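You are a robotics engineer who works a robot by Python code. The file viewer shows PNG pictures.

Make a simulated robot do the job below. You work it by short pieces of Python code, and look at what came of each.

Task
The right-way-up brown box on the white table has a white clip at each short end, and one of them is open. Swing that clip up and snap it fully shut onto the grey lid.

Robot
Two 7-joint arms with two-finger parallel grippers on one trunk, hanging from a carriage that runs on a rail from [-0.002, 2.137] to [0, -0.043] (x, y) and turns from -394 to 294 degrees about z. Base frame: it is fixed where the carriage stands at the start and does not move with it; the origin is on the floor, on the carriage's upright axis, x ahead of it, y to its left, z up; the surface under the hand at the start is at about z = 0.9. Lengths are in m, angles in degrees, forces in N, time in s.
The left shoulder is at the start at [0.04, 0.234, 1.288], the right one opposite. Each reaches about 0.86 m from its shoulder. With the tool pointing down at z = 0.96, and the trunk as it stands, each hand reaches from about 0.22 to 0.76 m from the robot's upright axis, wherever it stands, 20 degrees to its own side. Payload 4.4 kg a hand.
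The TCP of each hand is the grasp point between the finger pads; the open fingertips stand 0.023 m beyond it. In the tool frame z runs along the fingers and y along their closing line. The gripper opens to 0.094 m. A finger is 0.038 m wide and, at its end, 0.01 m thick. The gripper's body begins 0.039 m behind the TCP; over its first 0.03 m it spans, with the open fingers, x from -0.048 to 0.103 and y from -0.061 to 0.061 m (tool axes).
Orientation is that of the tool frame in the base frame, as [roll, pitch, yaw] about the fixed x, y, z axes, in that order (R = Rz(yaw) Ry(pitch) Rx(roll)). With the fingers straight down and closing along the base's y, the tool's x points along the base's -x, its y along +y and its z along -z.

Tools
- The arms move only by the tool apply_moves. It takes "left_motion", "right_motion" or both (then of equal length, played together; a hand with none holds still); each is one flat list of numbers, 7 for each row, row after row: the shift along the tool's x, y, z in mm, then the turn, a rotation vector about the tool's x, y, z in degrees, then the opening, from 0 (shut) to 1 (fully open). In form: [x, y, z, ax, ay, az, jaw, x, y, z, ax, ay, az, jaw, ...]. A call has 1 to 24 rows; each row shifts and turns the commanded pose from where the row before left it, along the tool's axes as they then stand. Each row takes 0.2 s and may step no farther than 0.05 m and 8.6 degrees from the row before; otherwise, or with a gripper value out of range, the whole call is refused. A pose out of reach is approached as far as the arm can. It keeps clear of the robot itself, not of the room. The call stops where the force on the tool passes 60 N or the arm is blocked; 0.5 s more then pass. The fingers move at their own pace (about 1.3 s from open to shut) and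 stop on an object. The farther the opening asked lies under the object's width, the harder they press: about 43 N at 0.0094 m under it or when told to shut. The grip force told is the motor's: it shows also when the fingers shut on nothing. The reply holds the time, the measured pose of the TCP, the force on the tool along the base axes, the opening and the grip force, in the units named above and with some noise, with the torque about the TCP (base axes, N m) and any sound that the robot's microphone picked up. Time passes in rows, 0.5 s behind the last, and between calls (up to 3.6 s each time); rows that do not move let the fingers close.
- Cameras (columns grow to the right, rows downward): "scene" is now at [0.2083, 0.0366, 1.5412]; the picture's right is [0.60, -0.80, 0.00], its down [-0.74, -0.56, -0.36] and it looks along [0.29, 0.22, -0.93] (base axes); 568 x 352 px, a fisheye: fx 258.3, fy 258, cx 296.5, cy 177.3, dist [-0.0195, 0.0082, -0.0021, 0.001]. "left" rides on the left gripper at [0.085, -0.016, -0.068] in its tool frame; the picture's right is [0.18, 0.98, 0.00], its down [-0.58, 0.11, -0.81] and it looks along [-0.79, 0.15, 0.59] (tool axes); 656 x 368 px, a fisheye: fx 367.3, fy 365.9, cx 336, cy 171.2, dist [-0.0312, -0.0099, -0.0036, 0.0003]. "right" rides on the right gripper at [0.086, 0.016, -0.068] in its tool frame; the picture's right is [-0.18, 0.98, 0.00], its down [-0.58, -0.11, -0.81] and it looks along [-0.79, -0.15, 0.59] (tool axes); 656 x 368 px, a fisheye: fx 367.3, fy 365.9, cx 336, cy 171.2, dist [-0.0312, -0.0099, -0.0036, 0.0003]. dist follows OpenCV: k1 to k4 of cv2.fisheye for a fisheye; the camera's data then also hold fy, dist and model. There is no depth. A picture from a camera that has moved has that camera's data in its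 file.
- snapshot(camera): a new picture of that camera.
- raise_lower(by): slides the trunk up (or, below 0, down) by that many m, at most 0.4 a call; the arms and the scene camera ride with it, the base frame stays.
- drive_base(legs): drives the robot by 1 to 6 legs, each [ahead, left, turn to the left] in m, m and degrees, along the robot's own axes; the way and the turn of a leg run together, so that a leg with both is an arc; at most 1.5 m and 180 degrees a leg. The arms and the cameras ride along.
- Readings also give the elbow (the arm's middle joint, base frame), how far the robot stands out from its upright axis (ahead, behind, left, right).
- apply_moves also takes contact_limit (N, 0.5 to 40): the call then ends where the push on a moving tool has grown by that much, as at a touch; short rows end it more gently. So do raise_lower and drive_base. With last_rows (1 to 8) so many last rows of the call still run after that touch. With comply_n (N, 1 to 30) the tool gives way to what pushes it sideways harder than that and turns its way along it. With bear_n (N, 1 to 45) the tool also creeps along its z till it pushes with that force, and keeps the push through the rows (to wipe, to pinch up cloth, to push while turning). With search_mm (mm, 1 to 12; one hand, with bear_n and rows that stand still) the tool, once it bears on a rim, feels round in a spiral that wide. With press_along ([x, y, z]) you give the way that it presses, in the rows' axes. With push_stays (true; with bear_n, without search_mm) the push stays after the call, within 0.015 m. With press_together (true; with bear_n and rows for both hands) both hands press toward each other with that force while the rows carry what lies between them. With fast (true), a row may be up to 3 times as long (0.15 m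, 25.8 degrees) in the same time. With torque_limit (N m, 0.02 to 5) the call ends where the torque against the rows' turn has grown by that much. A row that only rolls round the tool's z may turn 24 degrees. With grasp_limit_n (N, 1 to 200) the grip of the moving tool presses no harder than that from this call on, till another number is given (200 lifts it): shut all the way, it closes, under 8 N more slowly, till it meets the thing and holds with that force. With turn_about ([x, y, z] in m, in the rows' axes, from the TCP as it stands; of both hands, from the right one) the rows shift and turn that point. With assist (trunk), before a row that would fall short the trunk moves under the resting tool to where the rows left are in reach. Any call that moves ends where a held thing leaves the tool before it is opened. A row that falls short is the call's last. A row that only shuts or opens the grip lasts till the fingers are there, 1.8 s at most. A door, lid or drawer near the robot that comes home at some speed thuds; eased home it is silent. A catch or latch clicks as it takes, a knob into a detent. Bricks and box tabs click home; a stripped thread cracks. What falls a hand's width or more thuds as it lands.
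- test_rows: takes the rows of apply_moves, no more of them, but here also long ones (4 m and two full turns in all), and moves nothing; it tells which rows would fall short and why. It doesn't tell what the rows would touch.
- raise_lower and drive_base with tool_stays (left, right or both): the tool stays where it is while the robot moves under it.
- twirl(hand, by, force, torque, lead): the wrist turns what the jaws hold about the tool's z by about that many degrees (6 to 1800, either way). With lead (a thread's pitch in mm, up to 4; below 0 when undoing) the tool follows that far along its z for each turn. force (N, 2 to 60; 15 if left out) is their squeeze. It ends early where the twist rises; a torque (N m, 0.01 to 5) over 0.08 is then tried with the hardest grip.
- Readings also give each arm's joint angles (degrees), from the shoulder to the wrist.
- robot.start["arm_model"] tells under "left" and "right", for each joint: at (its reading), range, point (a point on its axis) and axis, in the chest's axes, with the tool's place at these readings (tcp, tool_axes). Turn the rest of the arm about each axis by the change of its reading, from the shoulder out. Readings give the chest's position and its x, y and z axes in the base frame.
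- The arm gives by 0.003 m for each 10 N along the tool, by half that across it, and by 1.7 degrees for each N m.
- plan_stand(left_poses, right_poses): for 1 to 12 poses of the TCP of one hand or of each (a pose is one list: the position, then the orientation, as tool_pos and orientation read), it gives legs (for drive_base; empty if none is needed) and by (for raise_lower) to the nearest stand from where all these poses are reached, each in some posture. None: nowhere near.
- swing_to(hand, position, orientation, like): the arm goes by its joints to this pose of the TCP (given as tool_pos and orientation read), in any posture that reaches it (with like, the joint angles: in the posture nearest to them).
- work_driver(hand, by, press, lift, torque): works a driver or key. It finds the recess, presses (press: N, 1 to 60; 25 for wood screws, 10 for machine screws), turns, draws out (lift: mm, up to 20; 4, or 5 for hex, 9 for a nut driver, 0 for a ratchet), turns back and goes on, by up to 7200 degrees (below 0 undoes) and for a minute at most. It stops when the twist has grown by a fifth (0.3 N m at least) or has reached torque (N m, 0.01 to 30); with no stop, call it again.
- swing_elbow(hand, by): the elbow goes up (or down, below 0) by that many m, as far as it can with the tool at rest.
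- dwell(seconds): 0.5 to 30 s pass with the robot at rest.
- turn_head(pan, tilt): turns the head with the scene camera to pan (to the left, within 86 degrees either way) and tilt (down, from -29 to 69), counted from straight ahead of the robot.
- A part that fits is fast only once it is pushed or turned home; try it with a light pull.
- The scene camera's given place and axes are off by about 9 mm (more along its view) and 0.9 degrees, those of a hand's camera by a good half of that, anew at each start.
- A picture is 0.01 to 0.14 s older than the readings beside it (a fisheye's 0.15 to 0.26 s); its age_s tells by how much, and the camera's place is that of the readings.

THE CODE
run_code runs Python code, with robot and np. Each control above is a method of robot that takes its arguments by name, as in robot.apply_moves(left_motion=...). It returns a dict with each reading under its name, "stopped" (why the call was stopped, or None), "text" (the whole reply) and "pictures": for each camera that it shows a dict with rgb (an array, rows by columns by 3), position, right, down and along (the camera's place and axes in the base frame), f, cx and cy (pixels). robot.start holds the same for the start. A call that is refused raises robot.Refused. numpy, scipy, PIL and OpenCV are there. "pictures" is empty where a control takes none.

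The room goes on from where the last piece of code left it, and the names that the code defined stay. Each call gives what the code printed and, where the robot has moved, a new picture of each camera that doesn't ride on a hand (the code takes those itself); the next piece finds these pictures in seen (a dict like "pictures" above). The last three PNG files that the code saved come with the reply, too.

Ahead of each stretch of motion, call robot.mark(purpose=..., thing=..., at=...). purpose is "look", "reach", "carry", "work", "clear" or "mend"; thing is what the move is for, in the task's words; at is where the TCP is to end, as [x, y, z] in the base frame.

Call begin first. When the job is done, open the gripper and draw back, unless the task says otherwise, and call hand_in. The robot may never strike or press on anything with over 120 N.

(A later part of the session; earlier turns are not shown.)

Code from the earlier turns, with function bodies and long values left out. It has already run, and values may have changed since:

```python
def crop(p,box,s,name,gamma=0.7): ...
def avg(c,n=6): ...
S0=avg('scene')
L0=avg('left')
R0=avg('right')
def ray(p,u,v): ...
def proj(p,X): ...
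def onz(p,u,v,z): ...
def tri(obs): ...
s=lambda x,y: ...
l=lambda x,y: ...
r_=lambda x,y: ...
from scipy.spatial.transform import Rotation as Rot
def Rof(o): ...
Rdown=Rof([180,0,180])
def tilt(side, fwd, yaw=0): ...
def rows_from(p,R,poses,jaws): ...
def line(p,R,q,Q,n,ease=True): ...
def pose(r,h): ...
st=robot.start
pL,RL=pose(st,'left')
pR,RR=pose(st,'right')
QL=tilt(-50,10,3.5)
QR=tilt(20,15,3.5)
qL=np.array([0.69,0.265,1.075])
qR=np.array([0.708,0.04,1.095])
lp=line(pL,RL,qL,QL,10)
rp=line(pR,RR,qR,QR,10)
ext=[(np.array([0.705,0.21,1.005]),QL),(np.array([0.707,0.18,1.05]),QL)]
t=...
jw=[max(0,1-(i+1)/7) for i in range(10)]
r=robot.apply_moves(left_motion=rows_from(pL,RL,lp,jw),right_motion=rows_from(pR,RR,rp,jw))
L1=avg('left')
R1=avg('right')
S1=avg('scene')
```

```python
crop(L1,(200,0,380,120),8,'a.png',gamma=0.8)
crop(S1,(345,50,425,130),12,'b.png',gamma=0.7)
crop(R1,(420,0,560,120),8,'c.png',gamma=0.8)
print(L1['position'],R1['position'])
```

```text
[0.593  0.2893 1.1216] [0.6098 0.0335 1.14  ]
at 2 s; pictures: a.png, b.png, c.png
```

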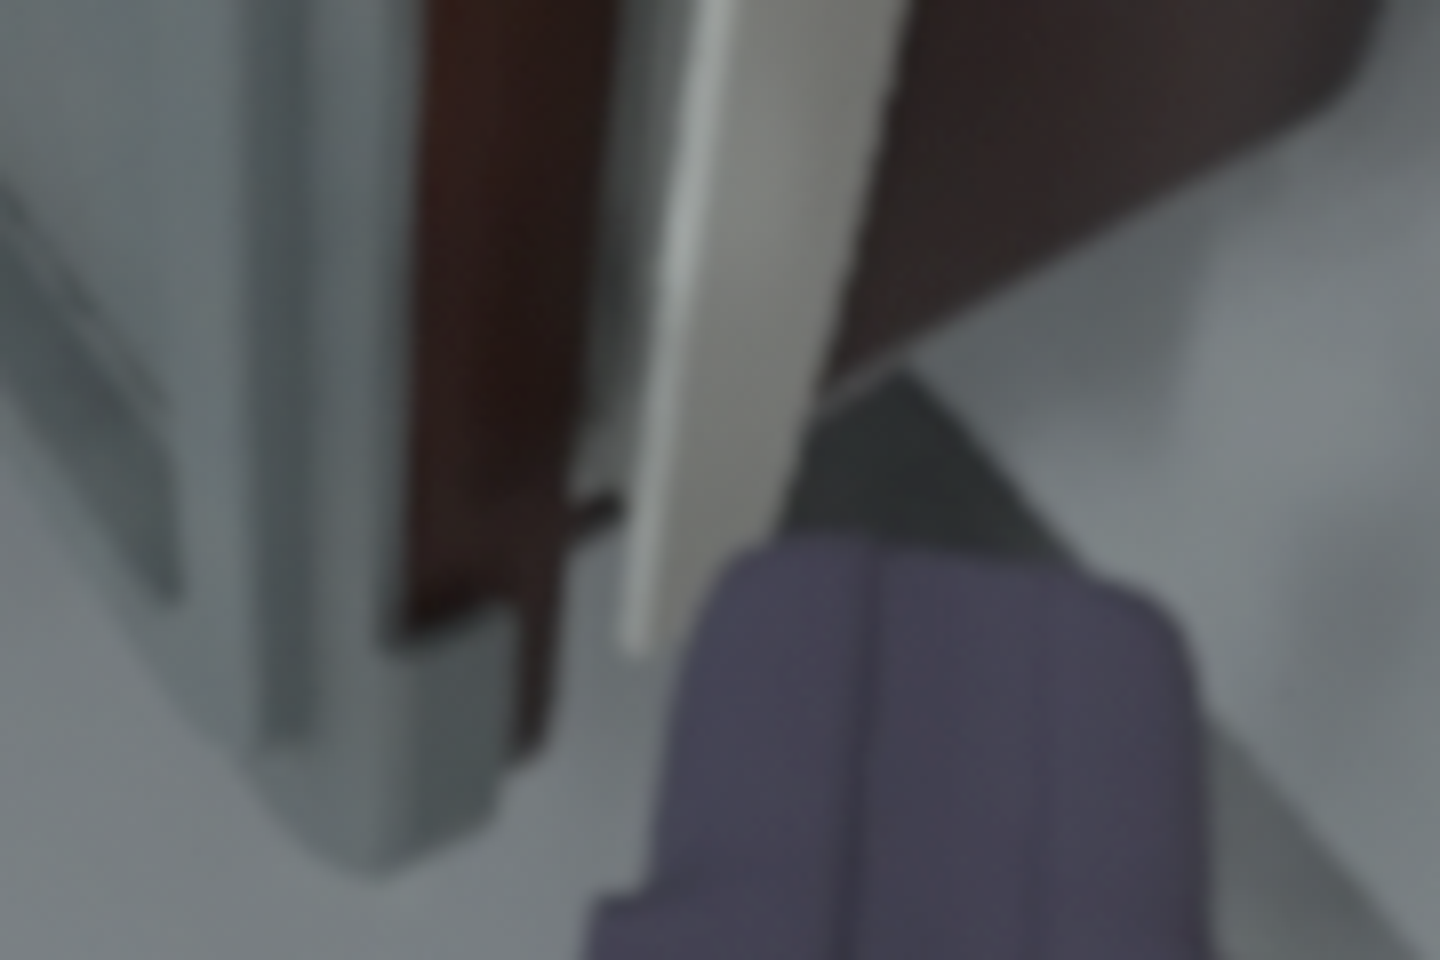

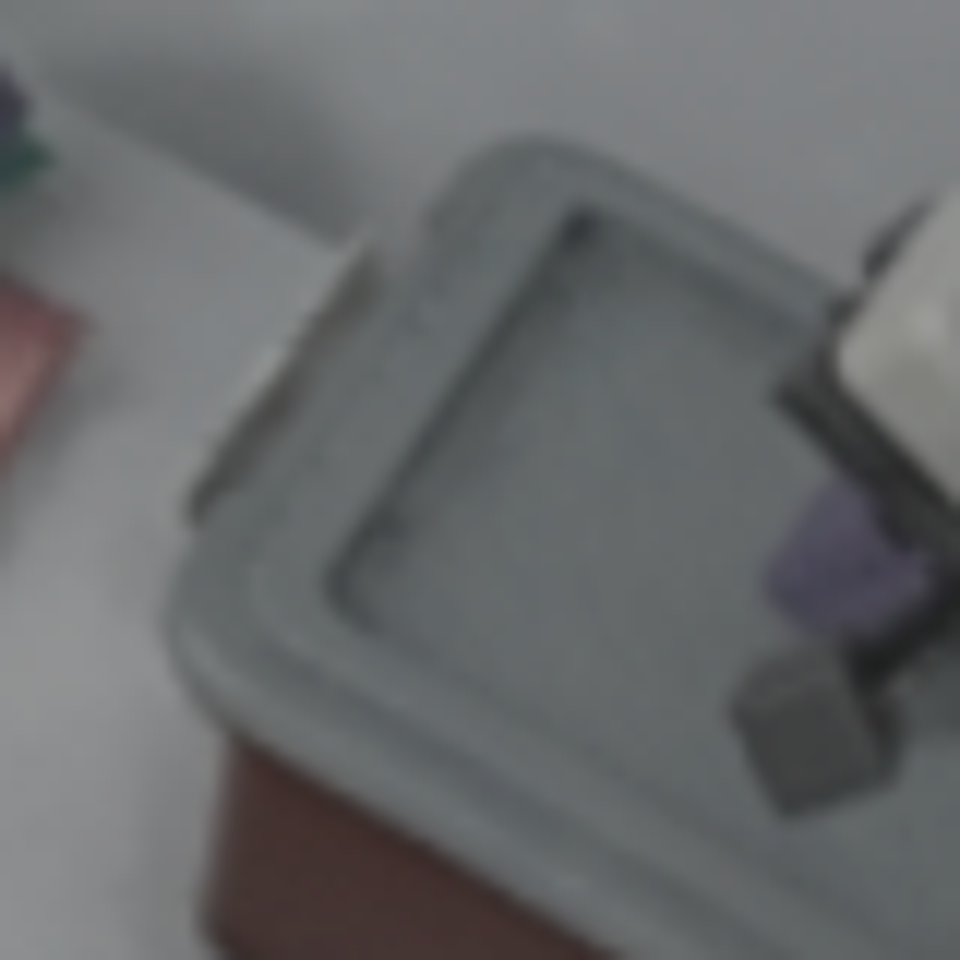

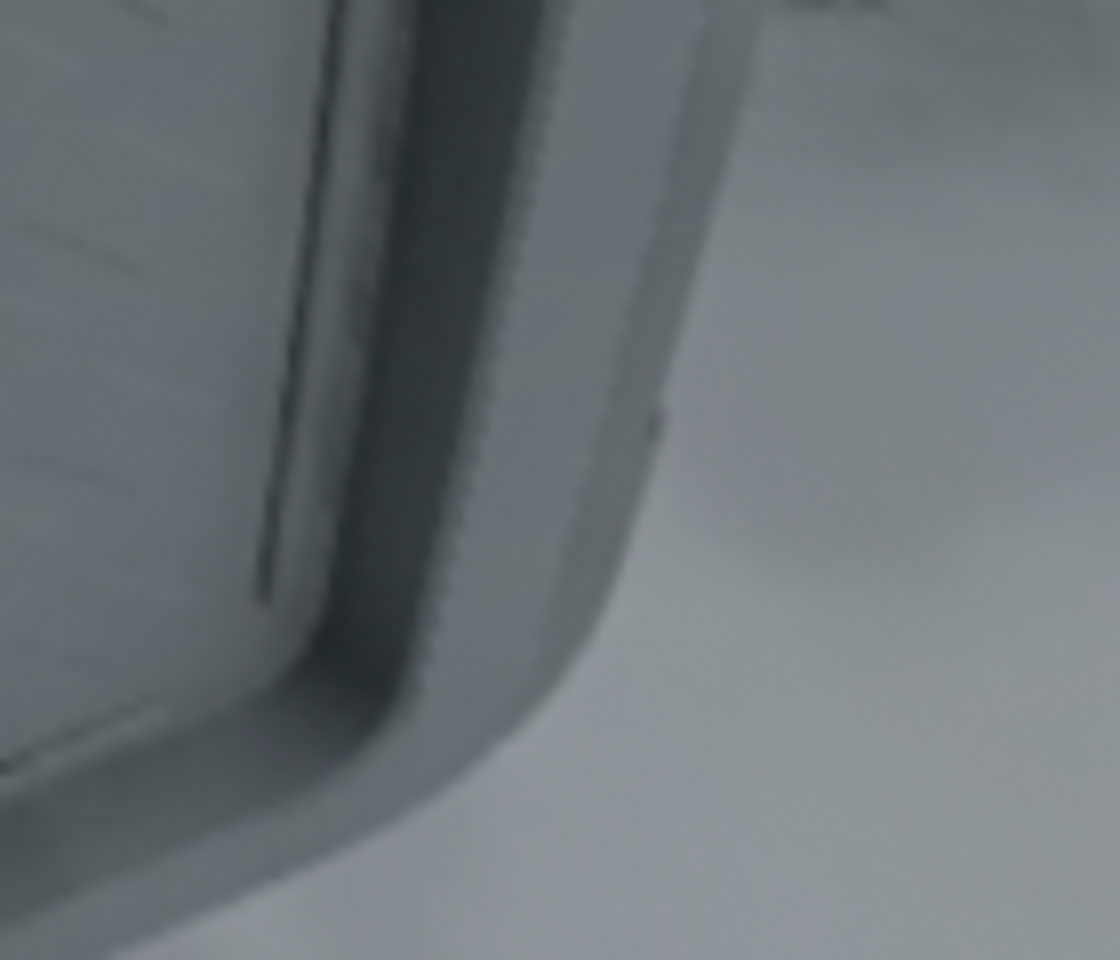

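```python
l1=lambda x,y:(L1,200+x/8-.5,y/8-.5)
s1=lambda x,y:(S1,345+x/12-.5,50+y/12-.5)
r1=lambda x,y:(R1,420+x/8-.5,y/8-.5)
print('hook far tip',tri([l1(632,655),s1(360,243)]))
print('recess far-left top',tri([l1(178,605),r1(395,725)]),tri([l1(178,605),r1(395,725),s(385,142),r_(1165,395)]))
print('notch far top',tri([l1(390,645),r1(662,412)]))
print('bottom far left',onz(*l1(1345,85),0.9))
print('recess far right',tri([(R1,160,236),r_(385,490)]))
print('shut clip far inner',tri([(R1,113,237),r_(297,437)]), 'outer',tri([(R1,103,244),r_(245,445)]))
yaw=np.radians(3.5); ex=np.array([np.cos(yaw),np.sin(yaw),0]); ey=np.array([-np.sin(yaw),np.cos(yaw),0])
C=np.array([0.727,0.017,0])
def B(X): X=np.array(X)-C; return np.array([X@ex,X@ey,X[2]]).round(4)
def onx(o3,xx):
    o,d=ray(*o3); t=(xx-(o-C)@ex)/(d@ex); return B(o+t*d)
for nme,pt in dict(hooktip=(632,655),notchtop=(390,645),notchbot=(520,605),armend=(570,510),armend2=(620,488)).items():
    print(nme,onx(l1(*pt),0.0535))
# slopes of lines (along box x) seen from the cameras, in the y-z plane
def slope(o3):
    o,d=ray(*o3); return B(o)[1:], round(np.degrees(np.arctan2(d[2],abs(d@ey))),2), round(float(d@ex/abs(d@ey)),2)
for nme,pts in dict(lidedge=[(425,5),(400,630)],hooktop=[(720,5),(632,640)],hookbot=[(915,5),(850,280),(785,520)],rimbot=[(620,5),(570,480),(548,735)],ringtop=[(240,5),(250,720)]).items():
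    print(nme,[slope(l1(*q)) for q in pts])
print('scene hook',[slope(s1(*q)) for q in [(360,243),(265,370),(188,505)]])
```

```text
hook far tip (array([0.7715, 0.1807, 1.0299]), [np.float64(5.9), np.float64(5.9)])
recess far-left top (array([0.801 , 0.1403, 1.0487]), [np.float64(4.6), np.float64(4.6)]) (array([0.7992, 0.1391, 1.0478]), [np.float64(6.5), np.float64(2.9), np.float64(3.0), np.float64(0.9)])
notch far top (array([0.7809, 0.1669, 1.0425]), [np.float64(4.7), np.float64(4.7)])
bottom far left [0.80969799 0.12936848 0.9       ]
recess far right (array([ 0.8246, -0.0907,  1.036 ]), [np.float64(3.2), np.float64(3.2)])
shut clip far inner (array([ 0.7981, -0.113 ,  1.0362]), [np.float64(1.4), np.float64(1.4)]) outer (array([ 0.8007, -0.1268,  1.0353]), [np.float64(2.4), np.float64(2.4)])
hooktip [0.0535 0.1657 1.0364]
notchtop [0.0535 0.1553 1.0514]
notchbot [0.0535 0.157  1.041 ]
armend [0.0535 0.1506 1.0325]
armend2 [0.0535 0.1506 1.0279]
lidedge [(array([0.28  , 1.1216]), np.float64(-30.09), 0.88), (array([0.28  , 1.1216]), np.float64(-29.67), 1.36)]
hooktop [(array([0.28  , 1.1216]), np.float64(-37.13), 0.95), (array([0.28  , 1.1216]), np.float64(-36.66), 1.48)]
hookbot [(array([0.28  , 1.1216]), np.float64(-41.72), 1.0), (array([0.28  , 1.1216]), np.float64(-41.35), 1.21), (array([0.28  , 1.1216]), np.float64(-40.67), 1.42)]
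rimbot [(array([0.28  , 1.1216]), np.float64(-34.75), 0.93), (array([0.28  , 1.1216]), np.float64(-34.48), 1.29), (array([0.28  , 1.1216]), np.float64(-34.29), 1.54)]
ringtop [(array([0.28  , 1.1216]), np.float64(-25.65), 0.84), (array([0.28  , 1.1216]), np.float64(-24.97), 1.38)]
scene hook [(array([0.0511, 1.5401]), np.float64(-78.19), 5.28), (array([0.0511, 1.5401]), np.float64(-78.09), 4.72), (array([0.0511, 1.5401]), np.float64(-78.45), 4.4)]
at 2 s; pictures: none, as the robot has not moved
```

```python
pR,RR=pose(r,'right')
tgt=pR+np.array([0.008,0,-0.042])
robot.mark(purpose="reach",thing="grey lid, to hold the box down",at=[0.715,0.039,1.063])
rr=robot.apply_moves(right_motion=rows_from(pR,RR,line(pR,RR,tgt,RR,8,ease=False),[0]*8),contact_limit=4)
print(rr['stopped'],rr['right_tool_pos'],rr['right_wrist_force'])
if rr['stopped']:
    p2,R2=pose(rr,'right')
    robot.mark(purpose="work",thing="grey lid, to hold the box down",at=[float(x) for x in p2])
    rr=robot.apply_moves(right_motion=[0,0,0,0,0,0,0]*6,bear_n=28,press_along=[float(x) for x in R2.inv().apply([0,0,-1])],push_stays=True)
    print(rr['text'])
L2=avg('left');R2p=avg('right');S2=avg('scene')
crop(L2,(0,0,656,368),2,'a.png');crop(R2p,(0,0,656,368),2,'b.png')
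```

```text
stopped in row 8 (right hand): the force on the tool changed by as much as was asked; the commanded pose now lies on the row's line, as far along as the tool got [0.7151, 0.0405, 1.0629] [-0.3, -1.5, 2.0]
time_s: 6.1
left_tool_pos: [0.692, 0.2641, 1.0757]
left_orientation: [-129.6, 6.3, -168.8]
left_wrist_force: [0.0, 0.0, -0.3]
left_mean force: [0.09, -0.21, -0.11]
left_ft_torque: [0.0, 0.0, 0.01]
left_finger_gap: 0.0
left_grasp_force: 30.3
left_joint angles: [63.5, 36.0, -52.7, 58.1, 106.2, -71.0, 16.1]
left_elbow: [0.3333, 0.4314, 1.1615]
right_tool_pos: [0.7156, 0.0386, 1.0598]
right_orientation: [158.7, 13.9, 178.1]
right_wrist_force: [-5.5, -2.7, 28.3]
right_mean force: [-4.35, -2.43, 20.09]
right_still pressing with: 28
right_ft_torque: [0.01, 0.49, 0.09]
right_finger_gap: 0.0003
right_grasp_force: 33.3
right_joint angles: [76.6, -0.2, -72.4, 41.8, -104.1, 67.3, -142.5]
right_elbow: [0.4049, -0.2034, 1.2112]
right joints allow a turn about the tool's z of: [320.0, -30.0]
trunk travel left (down, up): [-0.424, 0.346]
robot x, y, heading: [-0.0021, -0.0046, -0.1]
stands out: [0.752, 0.094, 0.514, 0.298]
chest position: [0.002, 0.0003, 1.2874]
chest axes: [[1.0, 0.0, 0.0015], [0.0, 1.0, -0.0002], [-0.0015, 0.0002, 1.0]]
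head pan, tilt: [37.1, 68.8]
at 6 s; pictures: scene, a.png, b.png
```

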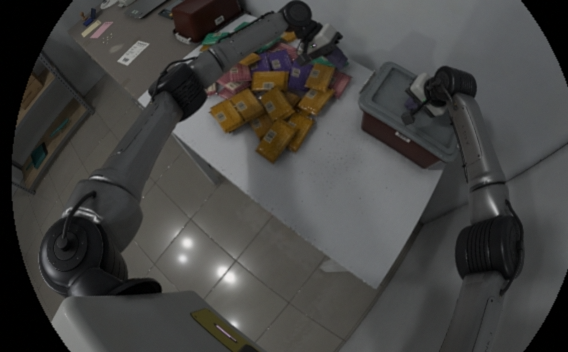

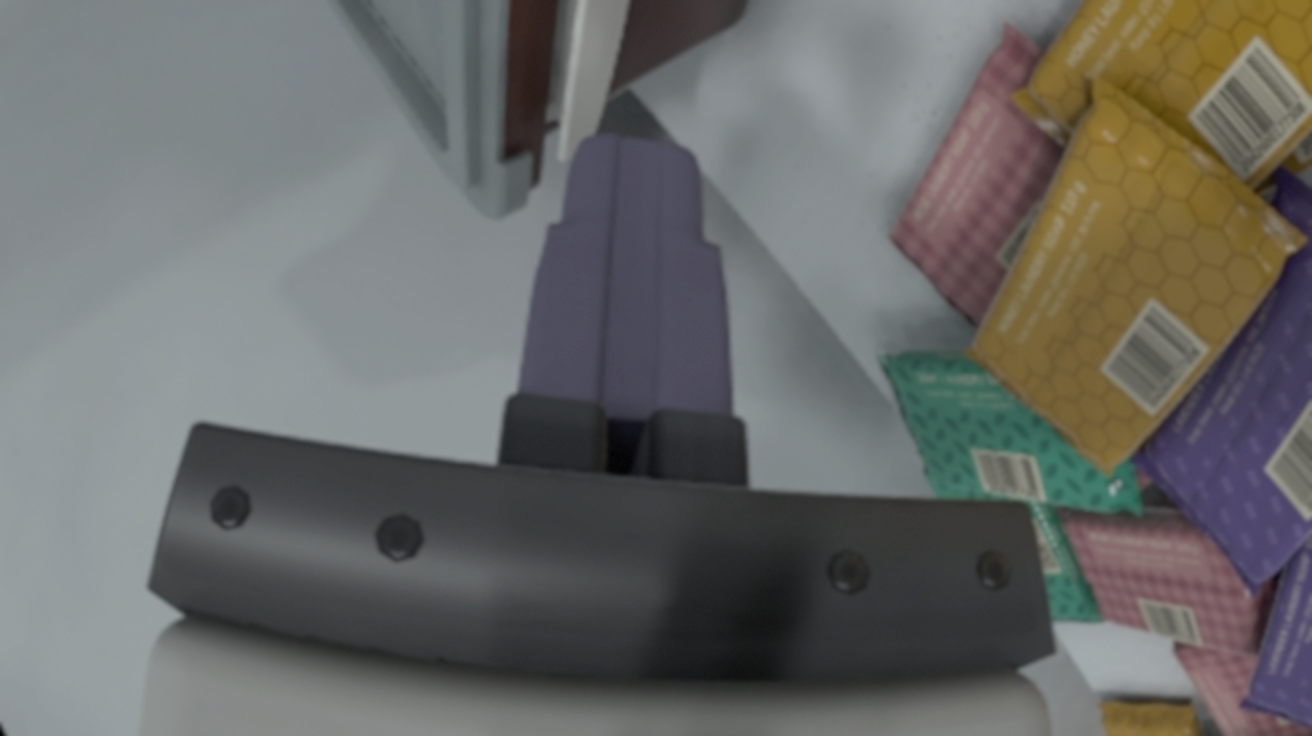

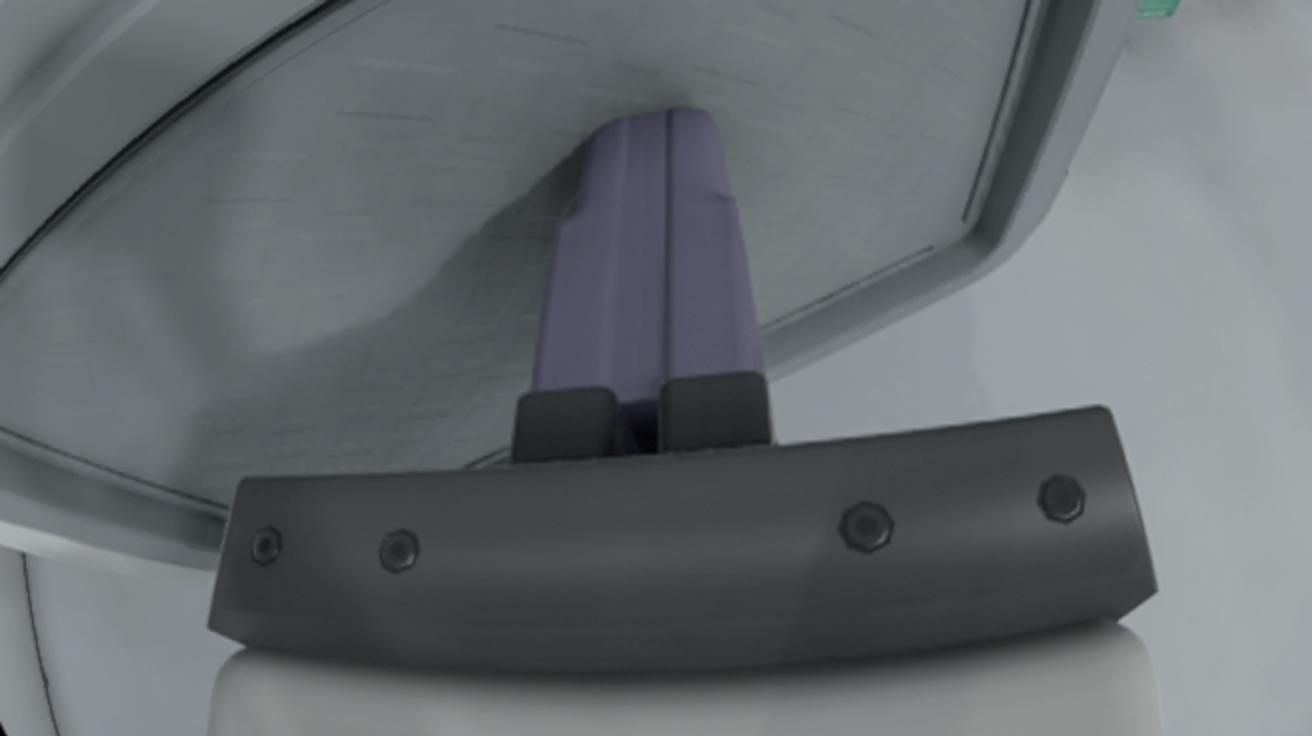

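```python
pL,RL=pose(rr,'left');pR,RR=pose(rr,'right')
for nm,P,p,R in [('L',L2,pL,RL),('R',R2p,pR,RR)]:
    for t in [(0.019,0,0.023),(0.012,0,0.023),(0.019,-0.01,0.023),(0.019,0.01,0.023),(0.019,0,0),(0.019,0,-0.02),(0,0,0.023)]:
        print(nm,t,(proj(P,p+R.apply(t))[0]*2+1).round(0))
from scipy.optimize import least_squares
cams={'S0':(S0,'s'),'S1':(S1,'s'),'L0':(L0,'l'),'L1':(L1,'l'),'R0':(R0,'r'),'R1':(R1,'r'),'R2':(R2p,'r')}
def corr(p,x):
    A=np.stack([p['right'],p['down'],p['along']],1)
    q=dict(p); q['position']=p['position']+A@x[:3]
    A2=A@Rot.from_rotvec(x[3:]).as_matrix()
    q['right'],q['down'],q['along']=A2.T
    return q
obs={
 'clipNI':[s(900,770),r_(203,90)],
 'clipFI':[s(965,555),r_(297,437),l(78,822),(R1,113,237)],
 'clipFO':[r_(245,445),(R1,103,244)],
 'recFR':[s(930,478),r_(388,490),l(170,885),(R1,160,236)],
 'recFL':[s(385,142),r_(1160,395),l1(178,600),r1(395,725),(R2p,494,128)],
 'recNL':[s(215,395),l(635,390)],
 'lab1':[s(405,668),l(398,205)],'lab2':[s(515,738),l(255,235)],
 'botNL':[s(140,630),l(925,25)],'botNR':[s(645,945),l(245,98)],
 'hookF':[l1(632,655),s1(360,243)],
 'notchF':[l1(395,645),r1(662,412),(R2p,533.5,85.5)],
 'lineFL':[r1(265,603),(R2p,482,110),r_(1132,343)],
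 'pinkcorner':[(L0,233,39),(L1,502,13),(S0,335,98)],
 'yellowcorner':[(L0,276,105),(L1,551,237),(S0,316,63)],
}
obs.pop('pinkcorner');obs.pop('yellowcorner')
def kind(p):
    for k,(q,c) in cams.items():
        if q is p: return c
def solve(obs,extra=None):
    names=list(obs); X0=np.concatenate([tri(obs[n])[0] for n in names])
    def f(x):
        cx={'s':x[:6],'l':x[6:12],'r':x[12:18]};X=x[18:].reshape(-1,3);res=[]
        res+=list(x[:3]/np.array([.004,.004,.007]))+list(x[3:6]/np.radians(.55))
        for k in (6,12): res+=list(x[k:k+3]/.003)+list(x[k+3:k+6]/np.radians(.35))
        D=dict(zip(names,X))
        for n in names:
            for p,u,v in obs[n]:
                res+=list((proj(corr(p,cx[kind(p)]),D[n])[0]-[u,v])/1.2)
        res+=[(D['botNL'][2]-.903)/.004,(D['botNR'][2]-.903)/.004,(D['recFR'][2]-D['recFL'][2])/.001,(D['recNL'][2]-D['recFL'][2])/.001,(D['clipNI'][2]-D['clipFI'][2])/.001,(D['lineFL'][2]-1.0355)/.002]
        if extra: res+=extra(cx,D)
        return np.array(res)
    so=least_squares(f,np.concatenate([np.zeros(18),X0]),x_scale=0.01)
    x=so.x; print('cost',so.cost)
    cx={'s':x[:6],'l':x[6:12],'r':x[12:18]}
    for k in cx: print(k,(cx[k][:3]*1000).round(1),np.degrees(cx[k][3:]).round(2))
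    D=dict(zip(names,x[18:].reshape(-1,3)))
    for n in names: print(n,D[n].round(4),B(D[n]))
    return cx,D
cx,D=solve(obs)
```

```text
L (0.019, 0, 0.023) [696. 126.]
L (0.012, 0, 0.023) [687. 160.]
L (0.019, -0.01, 0.023) [632. 117.]
L (0.019, 0.01, 0.023) [759. 136.]
L (0.019, 0, 0) [700. 230.]
L (0.019, 0, -0.02) [704. 354.]
L (0, 0, 0.023) [673. 213.]
R (0.019, 0, 0.023) [644. 128.]
R (0.012, 0, 0.023) [653. 162.]
R (0.019, -0.01, 0.023) [582. 138.]
R (0.019, 0.01, 0.023) [708. 118.]
R (0.019, 0, 0) [639. 231.]
R (0.019, 0, -0.02) [634. 354.]
R (0, 0, 0.023) [668. 214.]
cost 15.776786830255547
s [ 1.8 -2.   2. ] [ 0.47  0.16 -0.21]
l [ 6.8  0.3 -0.6] [-0.21  0.05 -0.34]
r [ 0.1  4.3 -2.6] [-0.5  -0.19  0.07]
clipNI [ 0.6898 -0.1203  1.0433] [-0.0455 -0.1348  1.0433]
clipFI [ 0.7983 -0.1155  1.0433] [ 0.0631 -0.1366  1.0433]
clipFO [ 0.8011 -0.129   1.0427] [ 0.065  -0.1503  1.0427]
recFR [ 0.8231 -0.0918  1.045 ] [ 0.0892 -0.1144  1.045 ]
recFL [0.8095 0.1405 1.0457] [0.0899 0.1182 1.0457]
recNL [0.6509 0.1297 1.046 ] [-0.069   0.1172  1.046 ]
lab1 [0.6471 0.0364 0.9906] [-0.0786  0.0242  0.9906]
lab2 [ 0.6499 -0.0076  0.9932] [-0.0784 -0.0198  0.9932]
botNL [0.6592 0.1275 0.9034] [-0.0609  0.1144  0.9034]
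botNR [ 0.6704 -0.0946  0.9009] [-0.0633 -0.108   0.9009]
hookF [0.7825 0.1829 1.0256] [0.0655 0.1622 1.0256]
notchF [0.7876 0.1691 1.0396] [0.0698 0.1481 1.0396]
lineFL [0.7984 0.1329 1.036 ] [0.0784 0.1113 1.036 ]
at 6 s; pictures: none, as the robot has not moved
```

```python
def onxc(p,u,v,xx):
    o,d=ray(corr(p,cx[kind(p)]),u,v); t=(xx-(o-C)@ex)/(d@ex); return B(o+t*d)
def slopec(p,u,v):
    o,d=ray(corr(p,cx[kind(p)]),u,v); return B(o), round(np.degrees(np.arctan2(d[2],abs(d@ey))),2), round(float(d@ex/abs(d@ey)),2)
for nme,pt in dict(hooktip=(632,655),notchtop=(390,645),notchbot=(520,605),armend=(570,510),armend2=(620,488)).items():
    print(nme,onxc(*l1(*pt),0.065))
for nme,pts in dict(lidedge=[(425,5),(400,630)],hooktop=[(720,5),(632,640)],hookbot=[(915,5),(850,280),(785,520)],rimbot=[(620,5),(570,480),(548,735)]).items():
    print(nme,[slopec(*l1(*q)) for q in pts])
Rc=corr(R0,cx['r'])
for q in [(203,90),(140,100),(135,120),(165,250),(250,270),(180,260),(245,445),(297,437)]:
    print(q,B(onz(Rc,*r_(*q)[1:],1.043)))
# finger outline in tool frame from corrected left camera
Lc=corr(L2,cx['l'])
for q in [(590,138),(640,140),(690,152),(562,222),(703,240),(550,226),(720,246),(518,395),(733,412)]:
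    o,d=ray(Lc,q[0]/2-.5,q[1]/2-.5); o=RL.inv().apply(o-pL); d=RL.inv().apply(d)
    print(q,[(o+d*(xx-o[0])/d[0]).round(4) for xx in (0.012,0.019)])
print(B(pL))
```

```text
hooktip [0.065  0.1626 1.0259]
notchtop [0.065  0.1514 1.0421]
notchbot [0.065  0.1533 1.0309]
armend [0.065  0.1464 1.0219]
armend2 [0.065  0.1463 1.0169]
lidedge [(array([-0.1187,  0.2845,  1.1168]), np.float64(-29.97), 0.89), (array([-0.1187,  0.2845,  1.1168]), np.float64(-29.62), 1.37)]
hooktop [(array([-0.1187,  0.2845,  1.1168]), np.float64(-37.04), 0.96), (array([-0.1187,  0.2845,  1.1168]), np.float64(-36.65), 1.49)]
hookbot [(array([-0.1187,  0.2845,  1.1168]), np.float64(-41.64), 1.01), (array([-0.1187,  0.2845,  1.1168]), np.float64(-41.31), 1.22), (array([-0.1187,  0.2845,  1.1168]), np.float64(-40.66), 1.44)]
rimbot [(array([-0.1187,  0.2845,  1.1168]), np.float64(-34.65), 0.94), (array([-0.1187,  0.2845,  1.1168]), np.float64(-34.44), 1.3), (array([-0.1187,  0.2845,  1.1168]), np.float64(-34.28), 1.55)]
(203, 90) [-0.0453 -0.1348  1.043 ]
(140, 100) [-0.0462 -0.1485  1.043 ]
(135, 120) [-0.0413 -0.151   1.043 ]
(165, 250) [-0.0042 -0.1541  1.043 ]
(250, 270) [ 0.0065 -0.1362  1.043 ]
(180, 260) [-5.000e-04 -1.514e-01  1.043e+00]
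(245, 445) [ 0.0639 -0.1503  1.043 ]
(297, 437) [ 0.0643 -0.1364  1.043 ]
(590, 138) [array([ 0.012 , -0.0092,  0.0257]), array([ 0.019 , -0.0092,  0.0169])]
(640, 140) [array([ 0.012 , -0.0011,  0.027 ]), array([ 0.019 , -0.0018,  0.018 ])]
(690, 152) [array([0.012 , 0.0073, 0.0258]), array([0.019 , 0.0058, 0.0169])]
(562, 222) [array([ 0.012 , -0.0115,  0.0056]), array([ 0.019 , -0.0113, -0.0014])]
(703, 240) [array([0.012 , 0.009 , 0.0057]), array([ 0.019 ,  0.0073, -0.0013])]
(550, 226) [array([ 0.012 , -0.0131,  0.0045]), array([ 0.019 , -0.0128, -0.0024])]
(720, 246) [array([0.012 , 0.0115, 0.0049]), array([ 0.019 ,  0.0096, -0.002 ])]
(518, 395) [array([ 0.012 , -0.0139, -0.0238]), array([ 0.019 , -0.0134, -0.028 ])]
(733, 412) [array([ 0.012 ,  0.0123, -0.023 ]), array([ 0.019 ,  0.0102, -0.0273])]
[-0.0198  0.2488  1.0757]
at 6 s; pictures: none, as the robot has not moved
```

```python
c_=lambda p:corr(p,cx[kind(p)])
print(tri([(c_(L0),304,72),(c_(L1),574,178)]),tri([(c_(L0),284,19),(c_(L1),622,55)]),tri([(c_(L0),350,57),(c_(L1),652,235)]))
def W(b): return C+b[0]*ex+b[1]*ey+np.array([0,0,b[2]])
Et=np.array([0.010,-0.008,0.0225])  # upper leading edge of the shut fingertips, tool axes
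def tcp_for(Eb,Q): return W(Eb)-Q.apply(Et)
qL=tcp_for((-0.004,0.174,0.992),QL); print(qL,B(qL))
rows=rows_from(pL,RL,line(pL,RL,qL,QL,7),[0]*7)
print(robot.test_rows(left_motion=rows)['text'])
```

```text
(array([0.7126, 0.3406, 0.9542]), [np.float64(1.0), np.float64(1.0)]) (array([0.651 , 0.3069, 0.9357]), [np.float64(0.5), np.float64(0.5)]) (array([0.6847, 0.3929, 0.9501]), [np.float64(1.1), np.float64(1.1)])
[0.71688354 0.21419689 1.00123083] [0.0019 0.1974 1.0012]
every row is in reach
at 6 s; pictures: scene
```

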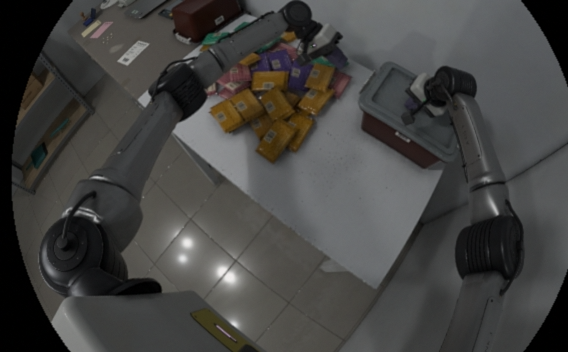

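```python
robot.mark(purpose="reach",thing="open white clip",at=[float(x) for x in qL])
r=robot.apply_moves(left_motion=rows)
print(r['text'])
L3=avg('left');S3=avg('scene')
crop(L3,(0,0,656,368),2,'a.png');crop(L3,(200,0,400,150),7,'b.png',gamma=0.8)
```

```text
time_s: 8.9
left_tool_pos: [0.715, 0.2148, 1.0003]
left_orientation: [-129.6, 6.3, -168.8]
left_wrist_force: [0.1, 0.5, -0.7]
left_ft_torque: [0.0, -0.03, -0.02]
left_finger_gap: 0.0
left_grasp_force: 30.4
left_joint angles: [61.5, 25.4, -52.8, 44.2, 103.7, -67.1, 7.8]
left_elbow: [0.3563, 0.374, 1.1388]
right_tool_pos: [0.7158, 0.0387, 1.0598]
right_orientation: [158.7, 14.0, 178.1]
right_wrist_force: [-4.8, -3.2, 28.0]
right_still pressing with: 28
right_ft_torque: [0.03, 0.49, 0.09]
right_finger_gap: 0.0003
right_grasp_force: 33.1
right_joint angles: [76.6, -0.2, -72.4, 41.7, -104.1, 67.3, -142.6]
right_elbow: [0.4049, -0.2034, 1.2112]
left joints allow a turn about the tool's z of: [180.0, -170.0]
trunk travel left (down, up): [-0.424, 0.346]
robot x, y, heading: [-0.0021, -0.0046, -0.1]
stands out: [0.753, 0.094, 0.45, 0.298]
chest position: [0.002, 0.0003, 1.2873]
chest axes: [[1.0, 0.0, 0.0015], [0.0, 1.0, -0.0002], [-0.0015, 0.0002, 1.0]]
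head pan, tilt: [37.1, 68.8]
at 9 s; pictures: scene, a.png, b.png
```

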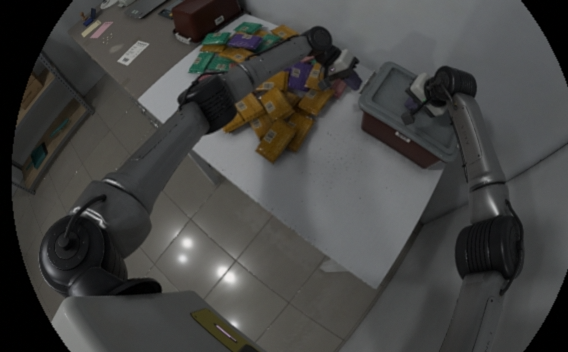

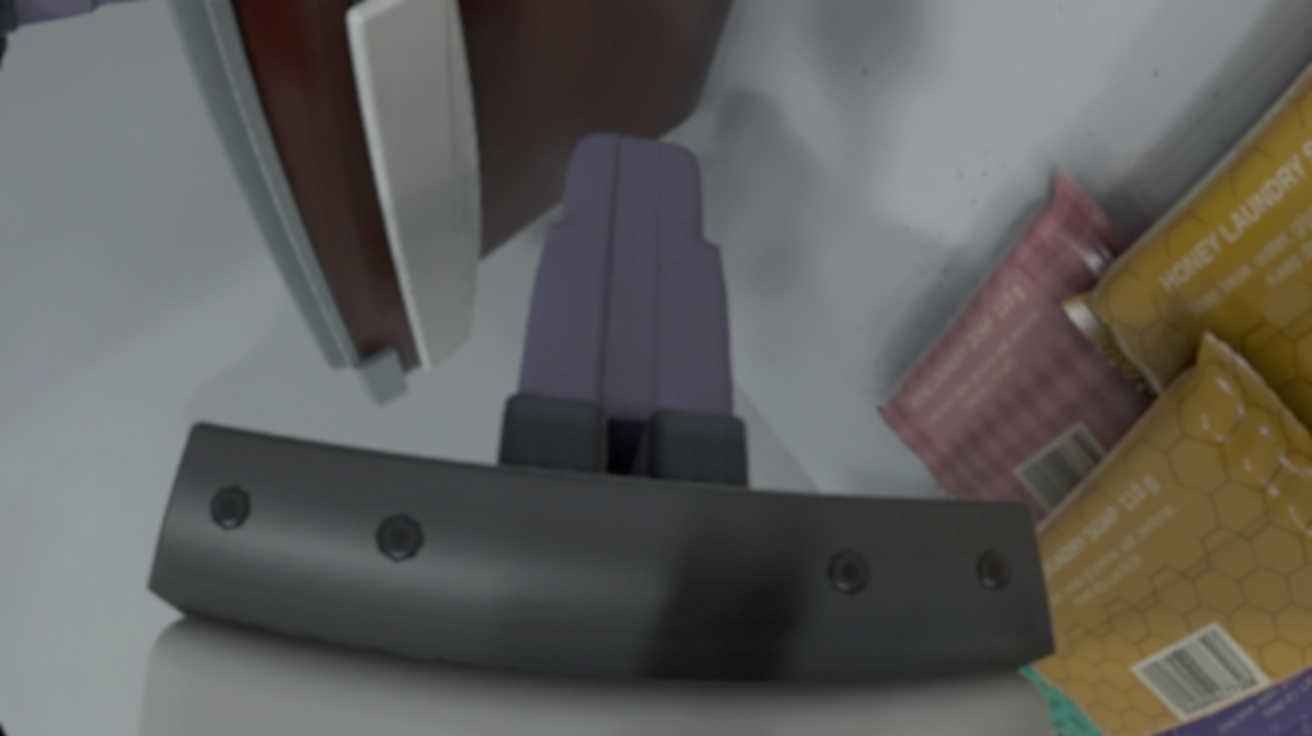

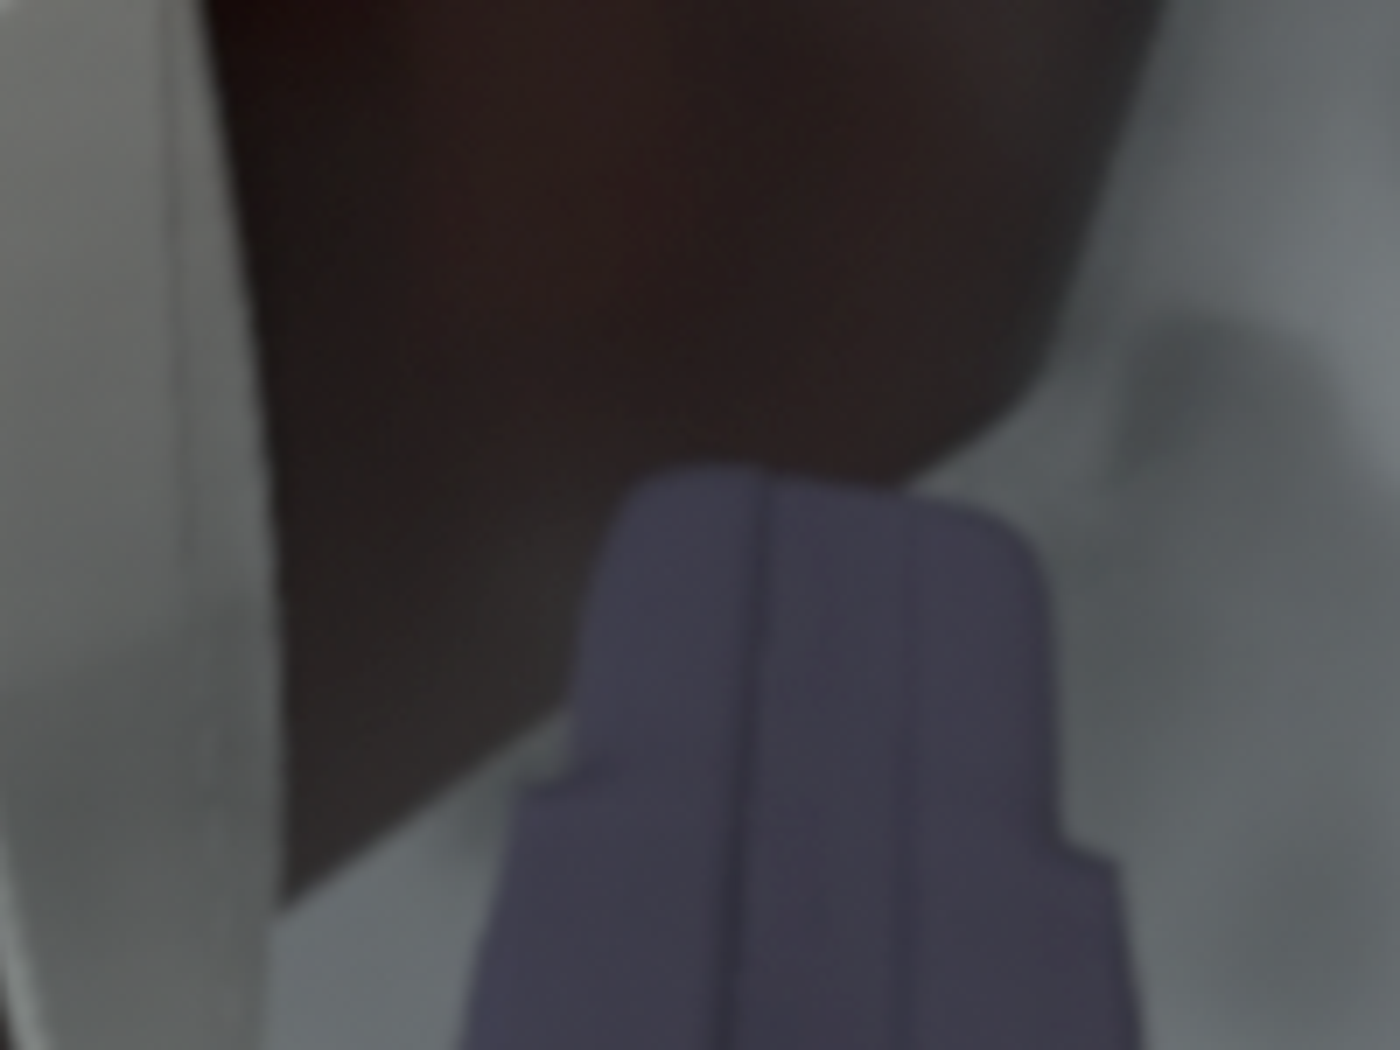

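```python
cams['L3']=(L3,'l')
l3=lambda x,y:(L3,x/2-.5,y/2-.5)
obs['hookF'].append(l3(425,367))
obs['notchF'].append(l3(360,364))
obs['hookN']=[l3(354,14),s1(188,505)]
obs['notchB']=[l3(398,349),l1(520,605)]
obs['pinkc']=[l3(1060,173),(L1,502,13)]
obs['pinkd']=[l3(880,408),(L1,444,119.5)]
obs['yelc']=[l3(1207,335),(L1,545,42)]
cx,D=solve(obs)
def inter(a,b):
    (o1,s1_,_),(o2,s2_,_)=slopec(*a),slopec(*b)
    t1,t2=np.tan(np.radians(-s1_)),np.tan(np.radians(-s2_))
    y=(o2[2]-o1[2]+t1*o1[1]-t2*o2[1])/(t1-t2); return round(y,4),round(o1[2]+t1*(y-o1[1]),4)
print('K mid',inter(l1(915,5),l3(478,150)),'hook top',inter(l1(690,200),l3(385,200)),'lid edge',inter(l1(410,300),l3(290,200)))
print('K far end',onxc(*l3(470,340),D and B(D['hookF'])[0]))
print(B(r['left_tool_pos']))
```

```text
cost 19.252423636653432
s [ 2.  -2.1  1.5] [ 0.51  0.16 -0.1 ]
l [ 6.9  1.9 -2.6] [-0.15  0.2  -0.27]
r [-0.6  4.6 -1.6] [-0.53 -0.2   0.08]
clipNI [ 0.6909 -0.1213  1.0428] [-0.0445 -0.1358  1.0428]
clipFI [ 0.7995 -0.1165  1.0428] [ 0.0642 -0.1377  1.0428]
clipFO [ 0.8022 -0.1301  1.0422] [ 0.0661 -0.1514  1.0422]
recFR [ 0.8244 -0.0928  1.0444] [ 0.0905 -0.1155  1.0444]
recFL [0.8111 0.1401 1.0451] [0.0915 0.1177 1.0451]
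recNL [0.6519 0.1292 1.0454] [-0.0681  0.1166  1.0454]
lab1 [0.6474 0.036  0.9904] [-0.0783  0.0238  0.9904]
lab2 [ 0.6502 -0.008   0.993 ] [-0.0782 -0.0203  0.993 ]
botNL [0.6594 0.1277 0.9031] [-0.0608  0.1146  0.9031]
botNR [ 0.6704 -0.0948  0.9007] [-0.0633 -0.1081  0.9007]
hookF [0.7854 0.1814 1.0243] [0.0684 0.1605 1.0243]
notchF [0.7898 0.1692 1.0385] [0.072  0.1481 1.0385]
lineFL [0.7993 0.132  1.0357] [0.0791 0.1104 1.0357]
hookN [0.6783 0.1736 1.0231] [-0.0391  0.1593  1.0231]
notchB [0.7893 0.1712 1.0277] [0.0716 0.1501 1.0277]
pinkc [0.7088 0.2393 0.9011] [-0.0046  0.223   0.9011]
pinkd [0.821  0.2583 0.9048] [0.1086 0.2351 0.9048]
yelc [0.6793 0.2772 0.9389] [-0.0317  0.2626  0.9389]
K mid (np.float64(0.1609), np.float64(1.006)) hook top (np.float64(0.1624), np.float64(1.0245)) lid edge (np.float64(0.1475), np.float64(1.038))
K far end [0.0684 0.1598 1.0111]
[1.0000e-04 1.9820e-01 1.0003e+00]
at 9 s; pictures: none, as the robot has not moved
```

```python
H0=np.array([140.4,1022.0])
def fingerpts(tiltdeg):
    a=np.radians(tiltdeg); d=np.array([-np.sin(a),-np.cos(a)]); n=np.array([-np.cos(a),np.sin(a)])
    # circles of radius 3.5; reference c = centre of the tip's upper rounding
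    pts=[-d*t+n*t*0.11 for t in np.linspace(0,20,41)]+[-n*t for t in np.linspace(0.5,11,12)]
    return np.array(pts)
def sim(path,dH,mu=1.0,tau0=10.):
    H=H0+dH; th=0.; ft=0.; k=6.; Fm=0; prev=None; out=[]
    def con(c,tl,th):
        P=c+fingerpts(tl)-H; u=np.array([np.cos(th),np.sin(th)]); w=np.array([np.sin(th),-np.cos(th)])
        q=np.stack([P@u,P@w],1); qc=np.clip(q,[-3,0],[20.6,16]); dd=np.linalg.norm(q-qc,axis=1); i=dd.argmin()
        nn=(qc[i]-q[i])/max(dd[i],1e-6); return 3.5-dd[i],nn[0]*u+nn[1]*w,qc[i][0]*u+qc[i][1]*w
    for c,tl in path:
        dc=np.zeros(2) if prev is None else c-prev; prev=c
        pen,n,p=con(c,tl,th); t=np.array([n[1],-n[0]])
        if pen<=0: ft=0; out.append(th); continue
        ft+=k*dc@t
        for it in range(400):
            pen,n,p=con(c,tl,th); t=np.array([n[1],-n[0]]); fn=max(pen,0)*k; ft=np.clip(ft,-mu*fn,mu*fn)
            F=fn*n+ft*t; tq=p[0]*F[1]-p[1]*F[0]
            if tq<=tau0 or th>=np.radians(82): break
            dth=0.002; th+=dth; ft-=k*dth*np.array([-p[1],p[0]])@t
        if th<np.radians(82): Fm=max(Fm,np.linalg.norm(F))
        out.append(th)
    return round(np.degrees(th)),round(Fm,1),round(float(p@np.array([np.cos(th),np.sin(th)])),1)
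def dense(wp):
    o=[]
    for (a,ta),(b,tb) in zip(wp[:-1],wp[1:]):
        a=np.array(a,float);b=np.array(b,float);n=int(np.linalg.norm(b-a)/0.15)+1
        o+=[(a+(b-a)*i/n,ta+(tb-ta)*i/n) for i in range(n)]
    return o
plans={'63':[((151,990),63),((157,999),63),((162,1008),61),((164.5,1017),57),((164.5,1025),53),((162.5,1031),50),((159,1034),50)],
       '50':[((151,986),50),((157,997),50),((162,1008),50),((164.5,1017),50),((164.5,1025),50),((162.5,1031),50),((159,1034),50)],
       '63b':[((152,990),63),((159,1000),63),((163.5,1008),61),((166,1017),57),((166,1025),53),((163.5,1031),50),((159,1034),50)]}
for nm,wp in plans.items():
    P=dense(wp)
    print(nm,[(dh,sim(P,np.array(dh,float))) for dh in [(0,0),(3,0),(-3,0),(0,3),(0,-3),(-2,2),(2,-2)]])
```

```text
63 [((0, 0), (82, np.float64(4.1), 14.4)), ((3, 0), (82, np.float64(2.0), 14.0)), ((-3, 0), (77, np.float64(9.1), 16.6)), ((0, 3), (80, np.float64(19.4), 12.0)), ((0, -3), (82, np.float64(1.6), 17.3)), ((-2, 2), (75, np.float64(17.6), 15.0)), ((2, -2), (82, np.float64(0.8), 16.1))]
50 [((0, 0), (82, np.float64(4.5), 14.4)), ((3, 0), (82, np.float64(2.5), 14.0)), ((-3, 0), (77, np.float64(9.1), 16.6)), ((0, 3), (82, np.float64(15.6), 11.4)), ((0, -3), (82, np.float64(2.5), 17.3)), ((-2, 2), (74, np.float64(18.1), 15.1)), ((2, -2), (82, np.float64(2.7), 16.1))]
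63b [((0, 0), (82, np.float64(13.9), 14.4)), ((3, 0), (82, np.float64(2.4), 14.0)), ((-3, 0), (0, 0, 20.6)), ((0, 3), (71, np.float64(27.0), 14.5)), ((0, -3), (82, np.float64(5.7), 17.4)), ((-2, 2), (0, 0, 20.6)), ((2, -2), (82, np.float64(0.8), 16.1))]
at 9 s; pictures: none, as the robot has not moved
```

```python
plans={'50i':[((150,987),50),((156,998),50),((160.5,1008),50),((163,1017),50),((163,1025),50),((161.5,1031),50),((159,1034.5),50)],
       '58i':[((151,990),58),((156,999),58),((160.5,1008),58),((163,1017),55),((163,1025),50),((161.5,1031),47),((159,1034.5),45)],
       '58j':[((151,990),58),((155,999),58),((159.5,1008),58),((162,1017),55),((162,1025),50),((161,1031),47),((159,1034.5),45)],
       '58k':[((155,992),58),((157,1000),58),((160,1008),58),((162.5,1017),55),((162.5,1025),50),((161,1031),47),((159,1034.5),45)]}
for nm,wp in plans.items():
    P=dense(wp)
    print(nm,[(dh,)+tuple(float(v) for v in sim(P,np.array(dh,float))) for dh in [(0,0),(3,0),(-3,0),(0,3),(0,-3),(-2,2),(2,-2),(-4,0),(4,0)]])
```

```text
50i [((0, 0), 82.0, 2.5, 14.8), ((3, 0), 82.0, 3.2, 14.4), ((-3, 0), 80.0, 5.0, 16.0), ((0, 3), 82.0, 5.0, 11.9), ((0, -3), 82.0, 4.2, 17.8), ((-2, 2), 82.0, 6.0, 13.3), ((2, -2), 82.0, 5.0, 16.5), ((-4, 0), 76.0, 6.0, 17.4), ((4, 0), 82.0, 6.6, 14.3)]
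58i [((0, 0), 82.0, 2.7, 14.8), ((3, 0), 82.0, 4.3, 14.4), ((-3, 0), 80.0, 3.4, 16.0), ((0, 3), 82.0, 6.4, 11.9), ((0, -3), 82.0, 2.1, 17.8), ((-2, 2), 81.0, 5.7, 13.5), ((2, -2), 82.0, 2.1, 16.5), ((-4, 0), 76.0, 4.5, 17.4), ((4, 0), 82.0, 7.9, 14.3)]
58j [((0, 0), 82.0, 4.4, 14.8), ((3, 0), 82.0, 7.9, 14.4), ((-3, 0), 81.0, 3.6, 15.6), ((0, 3), 82.0, 3.8, 11.9), ((0, -3), 82.0, 5.1, 17.8), ((-2, 2), 82.0, 4.6, 13.1), ((2, -2), 82.0, 5.0, 16.5), ((-4, 0), 78.0, 3.4, 17.0), ((4, 0), 82.0, 12.5, 14.3)]
58k [((0, 0), 82.0, 8.5, 14.8), ((3, 0), 82.0, 10.9, 14.4), ((-3, 0), 81.0, 8.3, 15.6), ((0, 3), 82.0, 9.4, 11.9), ((0, -3), 82.0, 11.4, 17.8), ((-2, 2), 82.0, 9.5, 13.2), ((2, -2), 82.0, 11.8, 16.5), ((-4, 0), 78.0, 9.3, 17.0), ((4, 0), 82.0, 11.4, 14.3)]
at 9 s; pictures: none, as the robot has not moved
```

```python
ct=np.array([0.015,-0.0057,0.0195])
pL,RL=pose(r,'left')
print('c now',B(pL+RL.apply(ct)))
def tcp_c(y,z,xb=-0.003,Q=QL): return W((xb,y/1000,z/1000))-Q.apply(ct)
wp=[(168,988),(160,987),(153,988),(152,992),(156,998),(158.5,1003),(160.5,1008),(162,1012.5),(163,1017),(163,1021),(163,1025),(162.3,1028.5),(161.3,1031.5),(159,1034.5)]
wp[2]=(153,988);wp[3]=(152.5,991.5)
poses=[(tcp_c(*w),QL) for w in wp]
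rows=rows_from(pL,RL,poses,[0]*len(poses))
t=robot.test_rows(left_motion=rows);print(t['text'])
if 'every row is in reach' in t['text']:
    robot.mark(purpose="work",thing="open white clip",at=[float(x) for x in poses[-1][0]])
    r=robot.apply_moves(left_motion=rows,contact_limit=12)
    print(r['text'])
    pL,RL=pose(r,'left');print('c now',B(pL+RL.apply(ct)))
    L4=avg('left');S4=avg('scene');R4=avg('right')
    crop(L4,(0,0,656,368),2,'a.png');crop(S4,(335,40,485,180),7,'b.png');crop(R4,(0,0,656,368),2,'c.png')
```

```text
c now [-0.0113  0.1778  0.9907]
every row is in reach
time_s: 12.7
left_tool_pos: [0.7239, 0.1971, 1.044]
left_orientation: [-129.6, 6.4, -168.9]
left_wrist_force: [0.6, 2.0, -0.5]
left_ft_torque: [0.04, 0.03, 0.02]
left_finger_gap: 0.0
left_grasp_force: 30.5
left_joint angles: [65.2, 25.3, -54.5, 46.8, 103.5, -67.6, 13.2]
left_elbow: [0.3654, 0.3713, 1.1511]
right_tool_pos: [0.7159, 0.0388, 1.0598]
right_orientation: [158.7, 14.0, 178.1]
right_wrist_force: [-3.2, -2.3, 27.0]
right_still pressing with: 28
right_ft_torque: [0.03, 0.45, 0.05]
right_finger_gap: 0.0003
right_grasp_force: 32.7
right_joint angles: [76.6, -0.2, -72.4, 41.7, -104.2, 67.3, -142.5]
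right_elbow: [0.4049, -0.2034, 1.2112]
left joints allow a turn about the tool's z of: [180.0, -160.0]
trunk travel left (down, up): [-0.424, 0.346]
robot x, y, heading: [-0.0021, -0.0046, -0.1]
stands out: [0.762, 0.094, 0.449, 0.298]
chest position: [0.002, 0.0004, 1.2873]
chest axes: [[1.0, 0.0, 0.0016], [0.0, 1.0, -0.0001], [-0.0016, 0.0001, 1.0]]
head pan, tilt: [37.1, 68.8]
heard: click
c now [-0.0035  0.1596  1.0343]
at 13 s; pictures: scene, a.png, b.png, c.png
```

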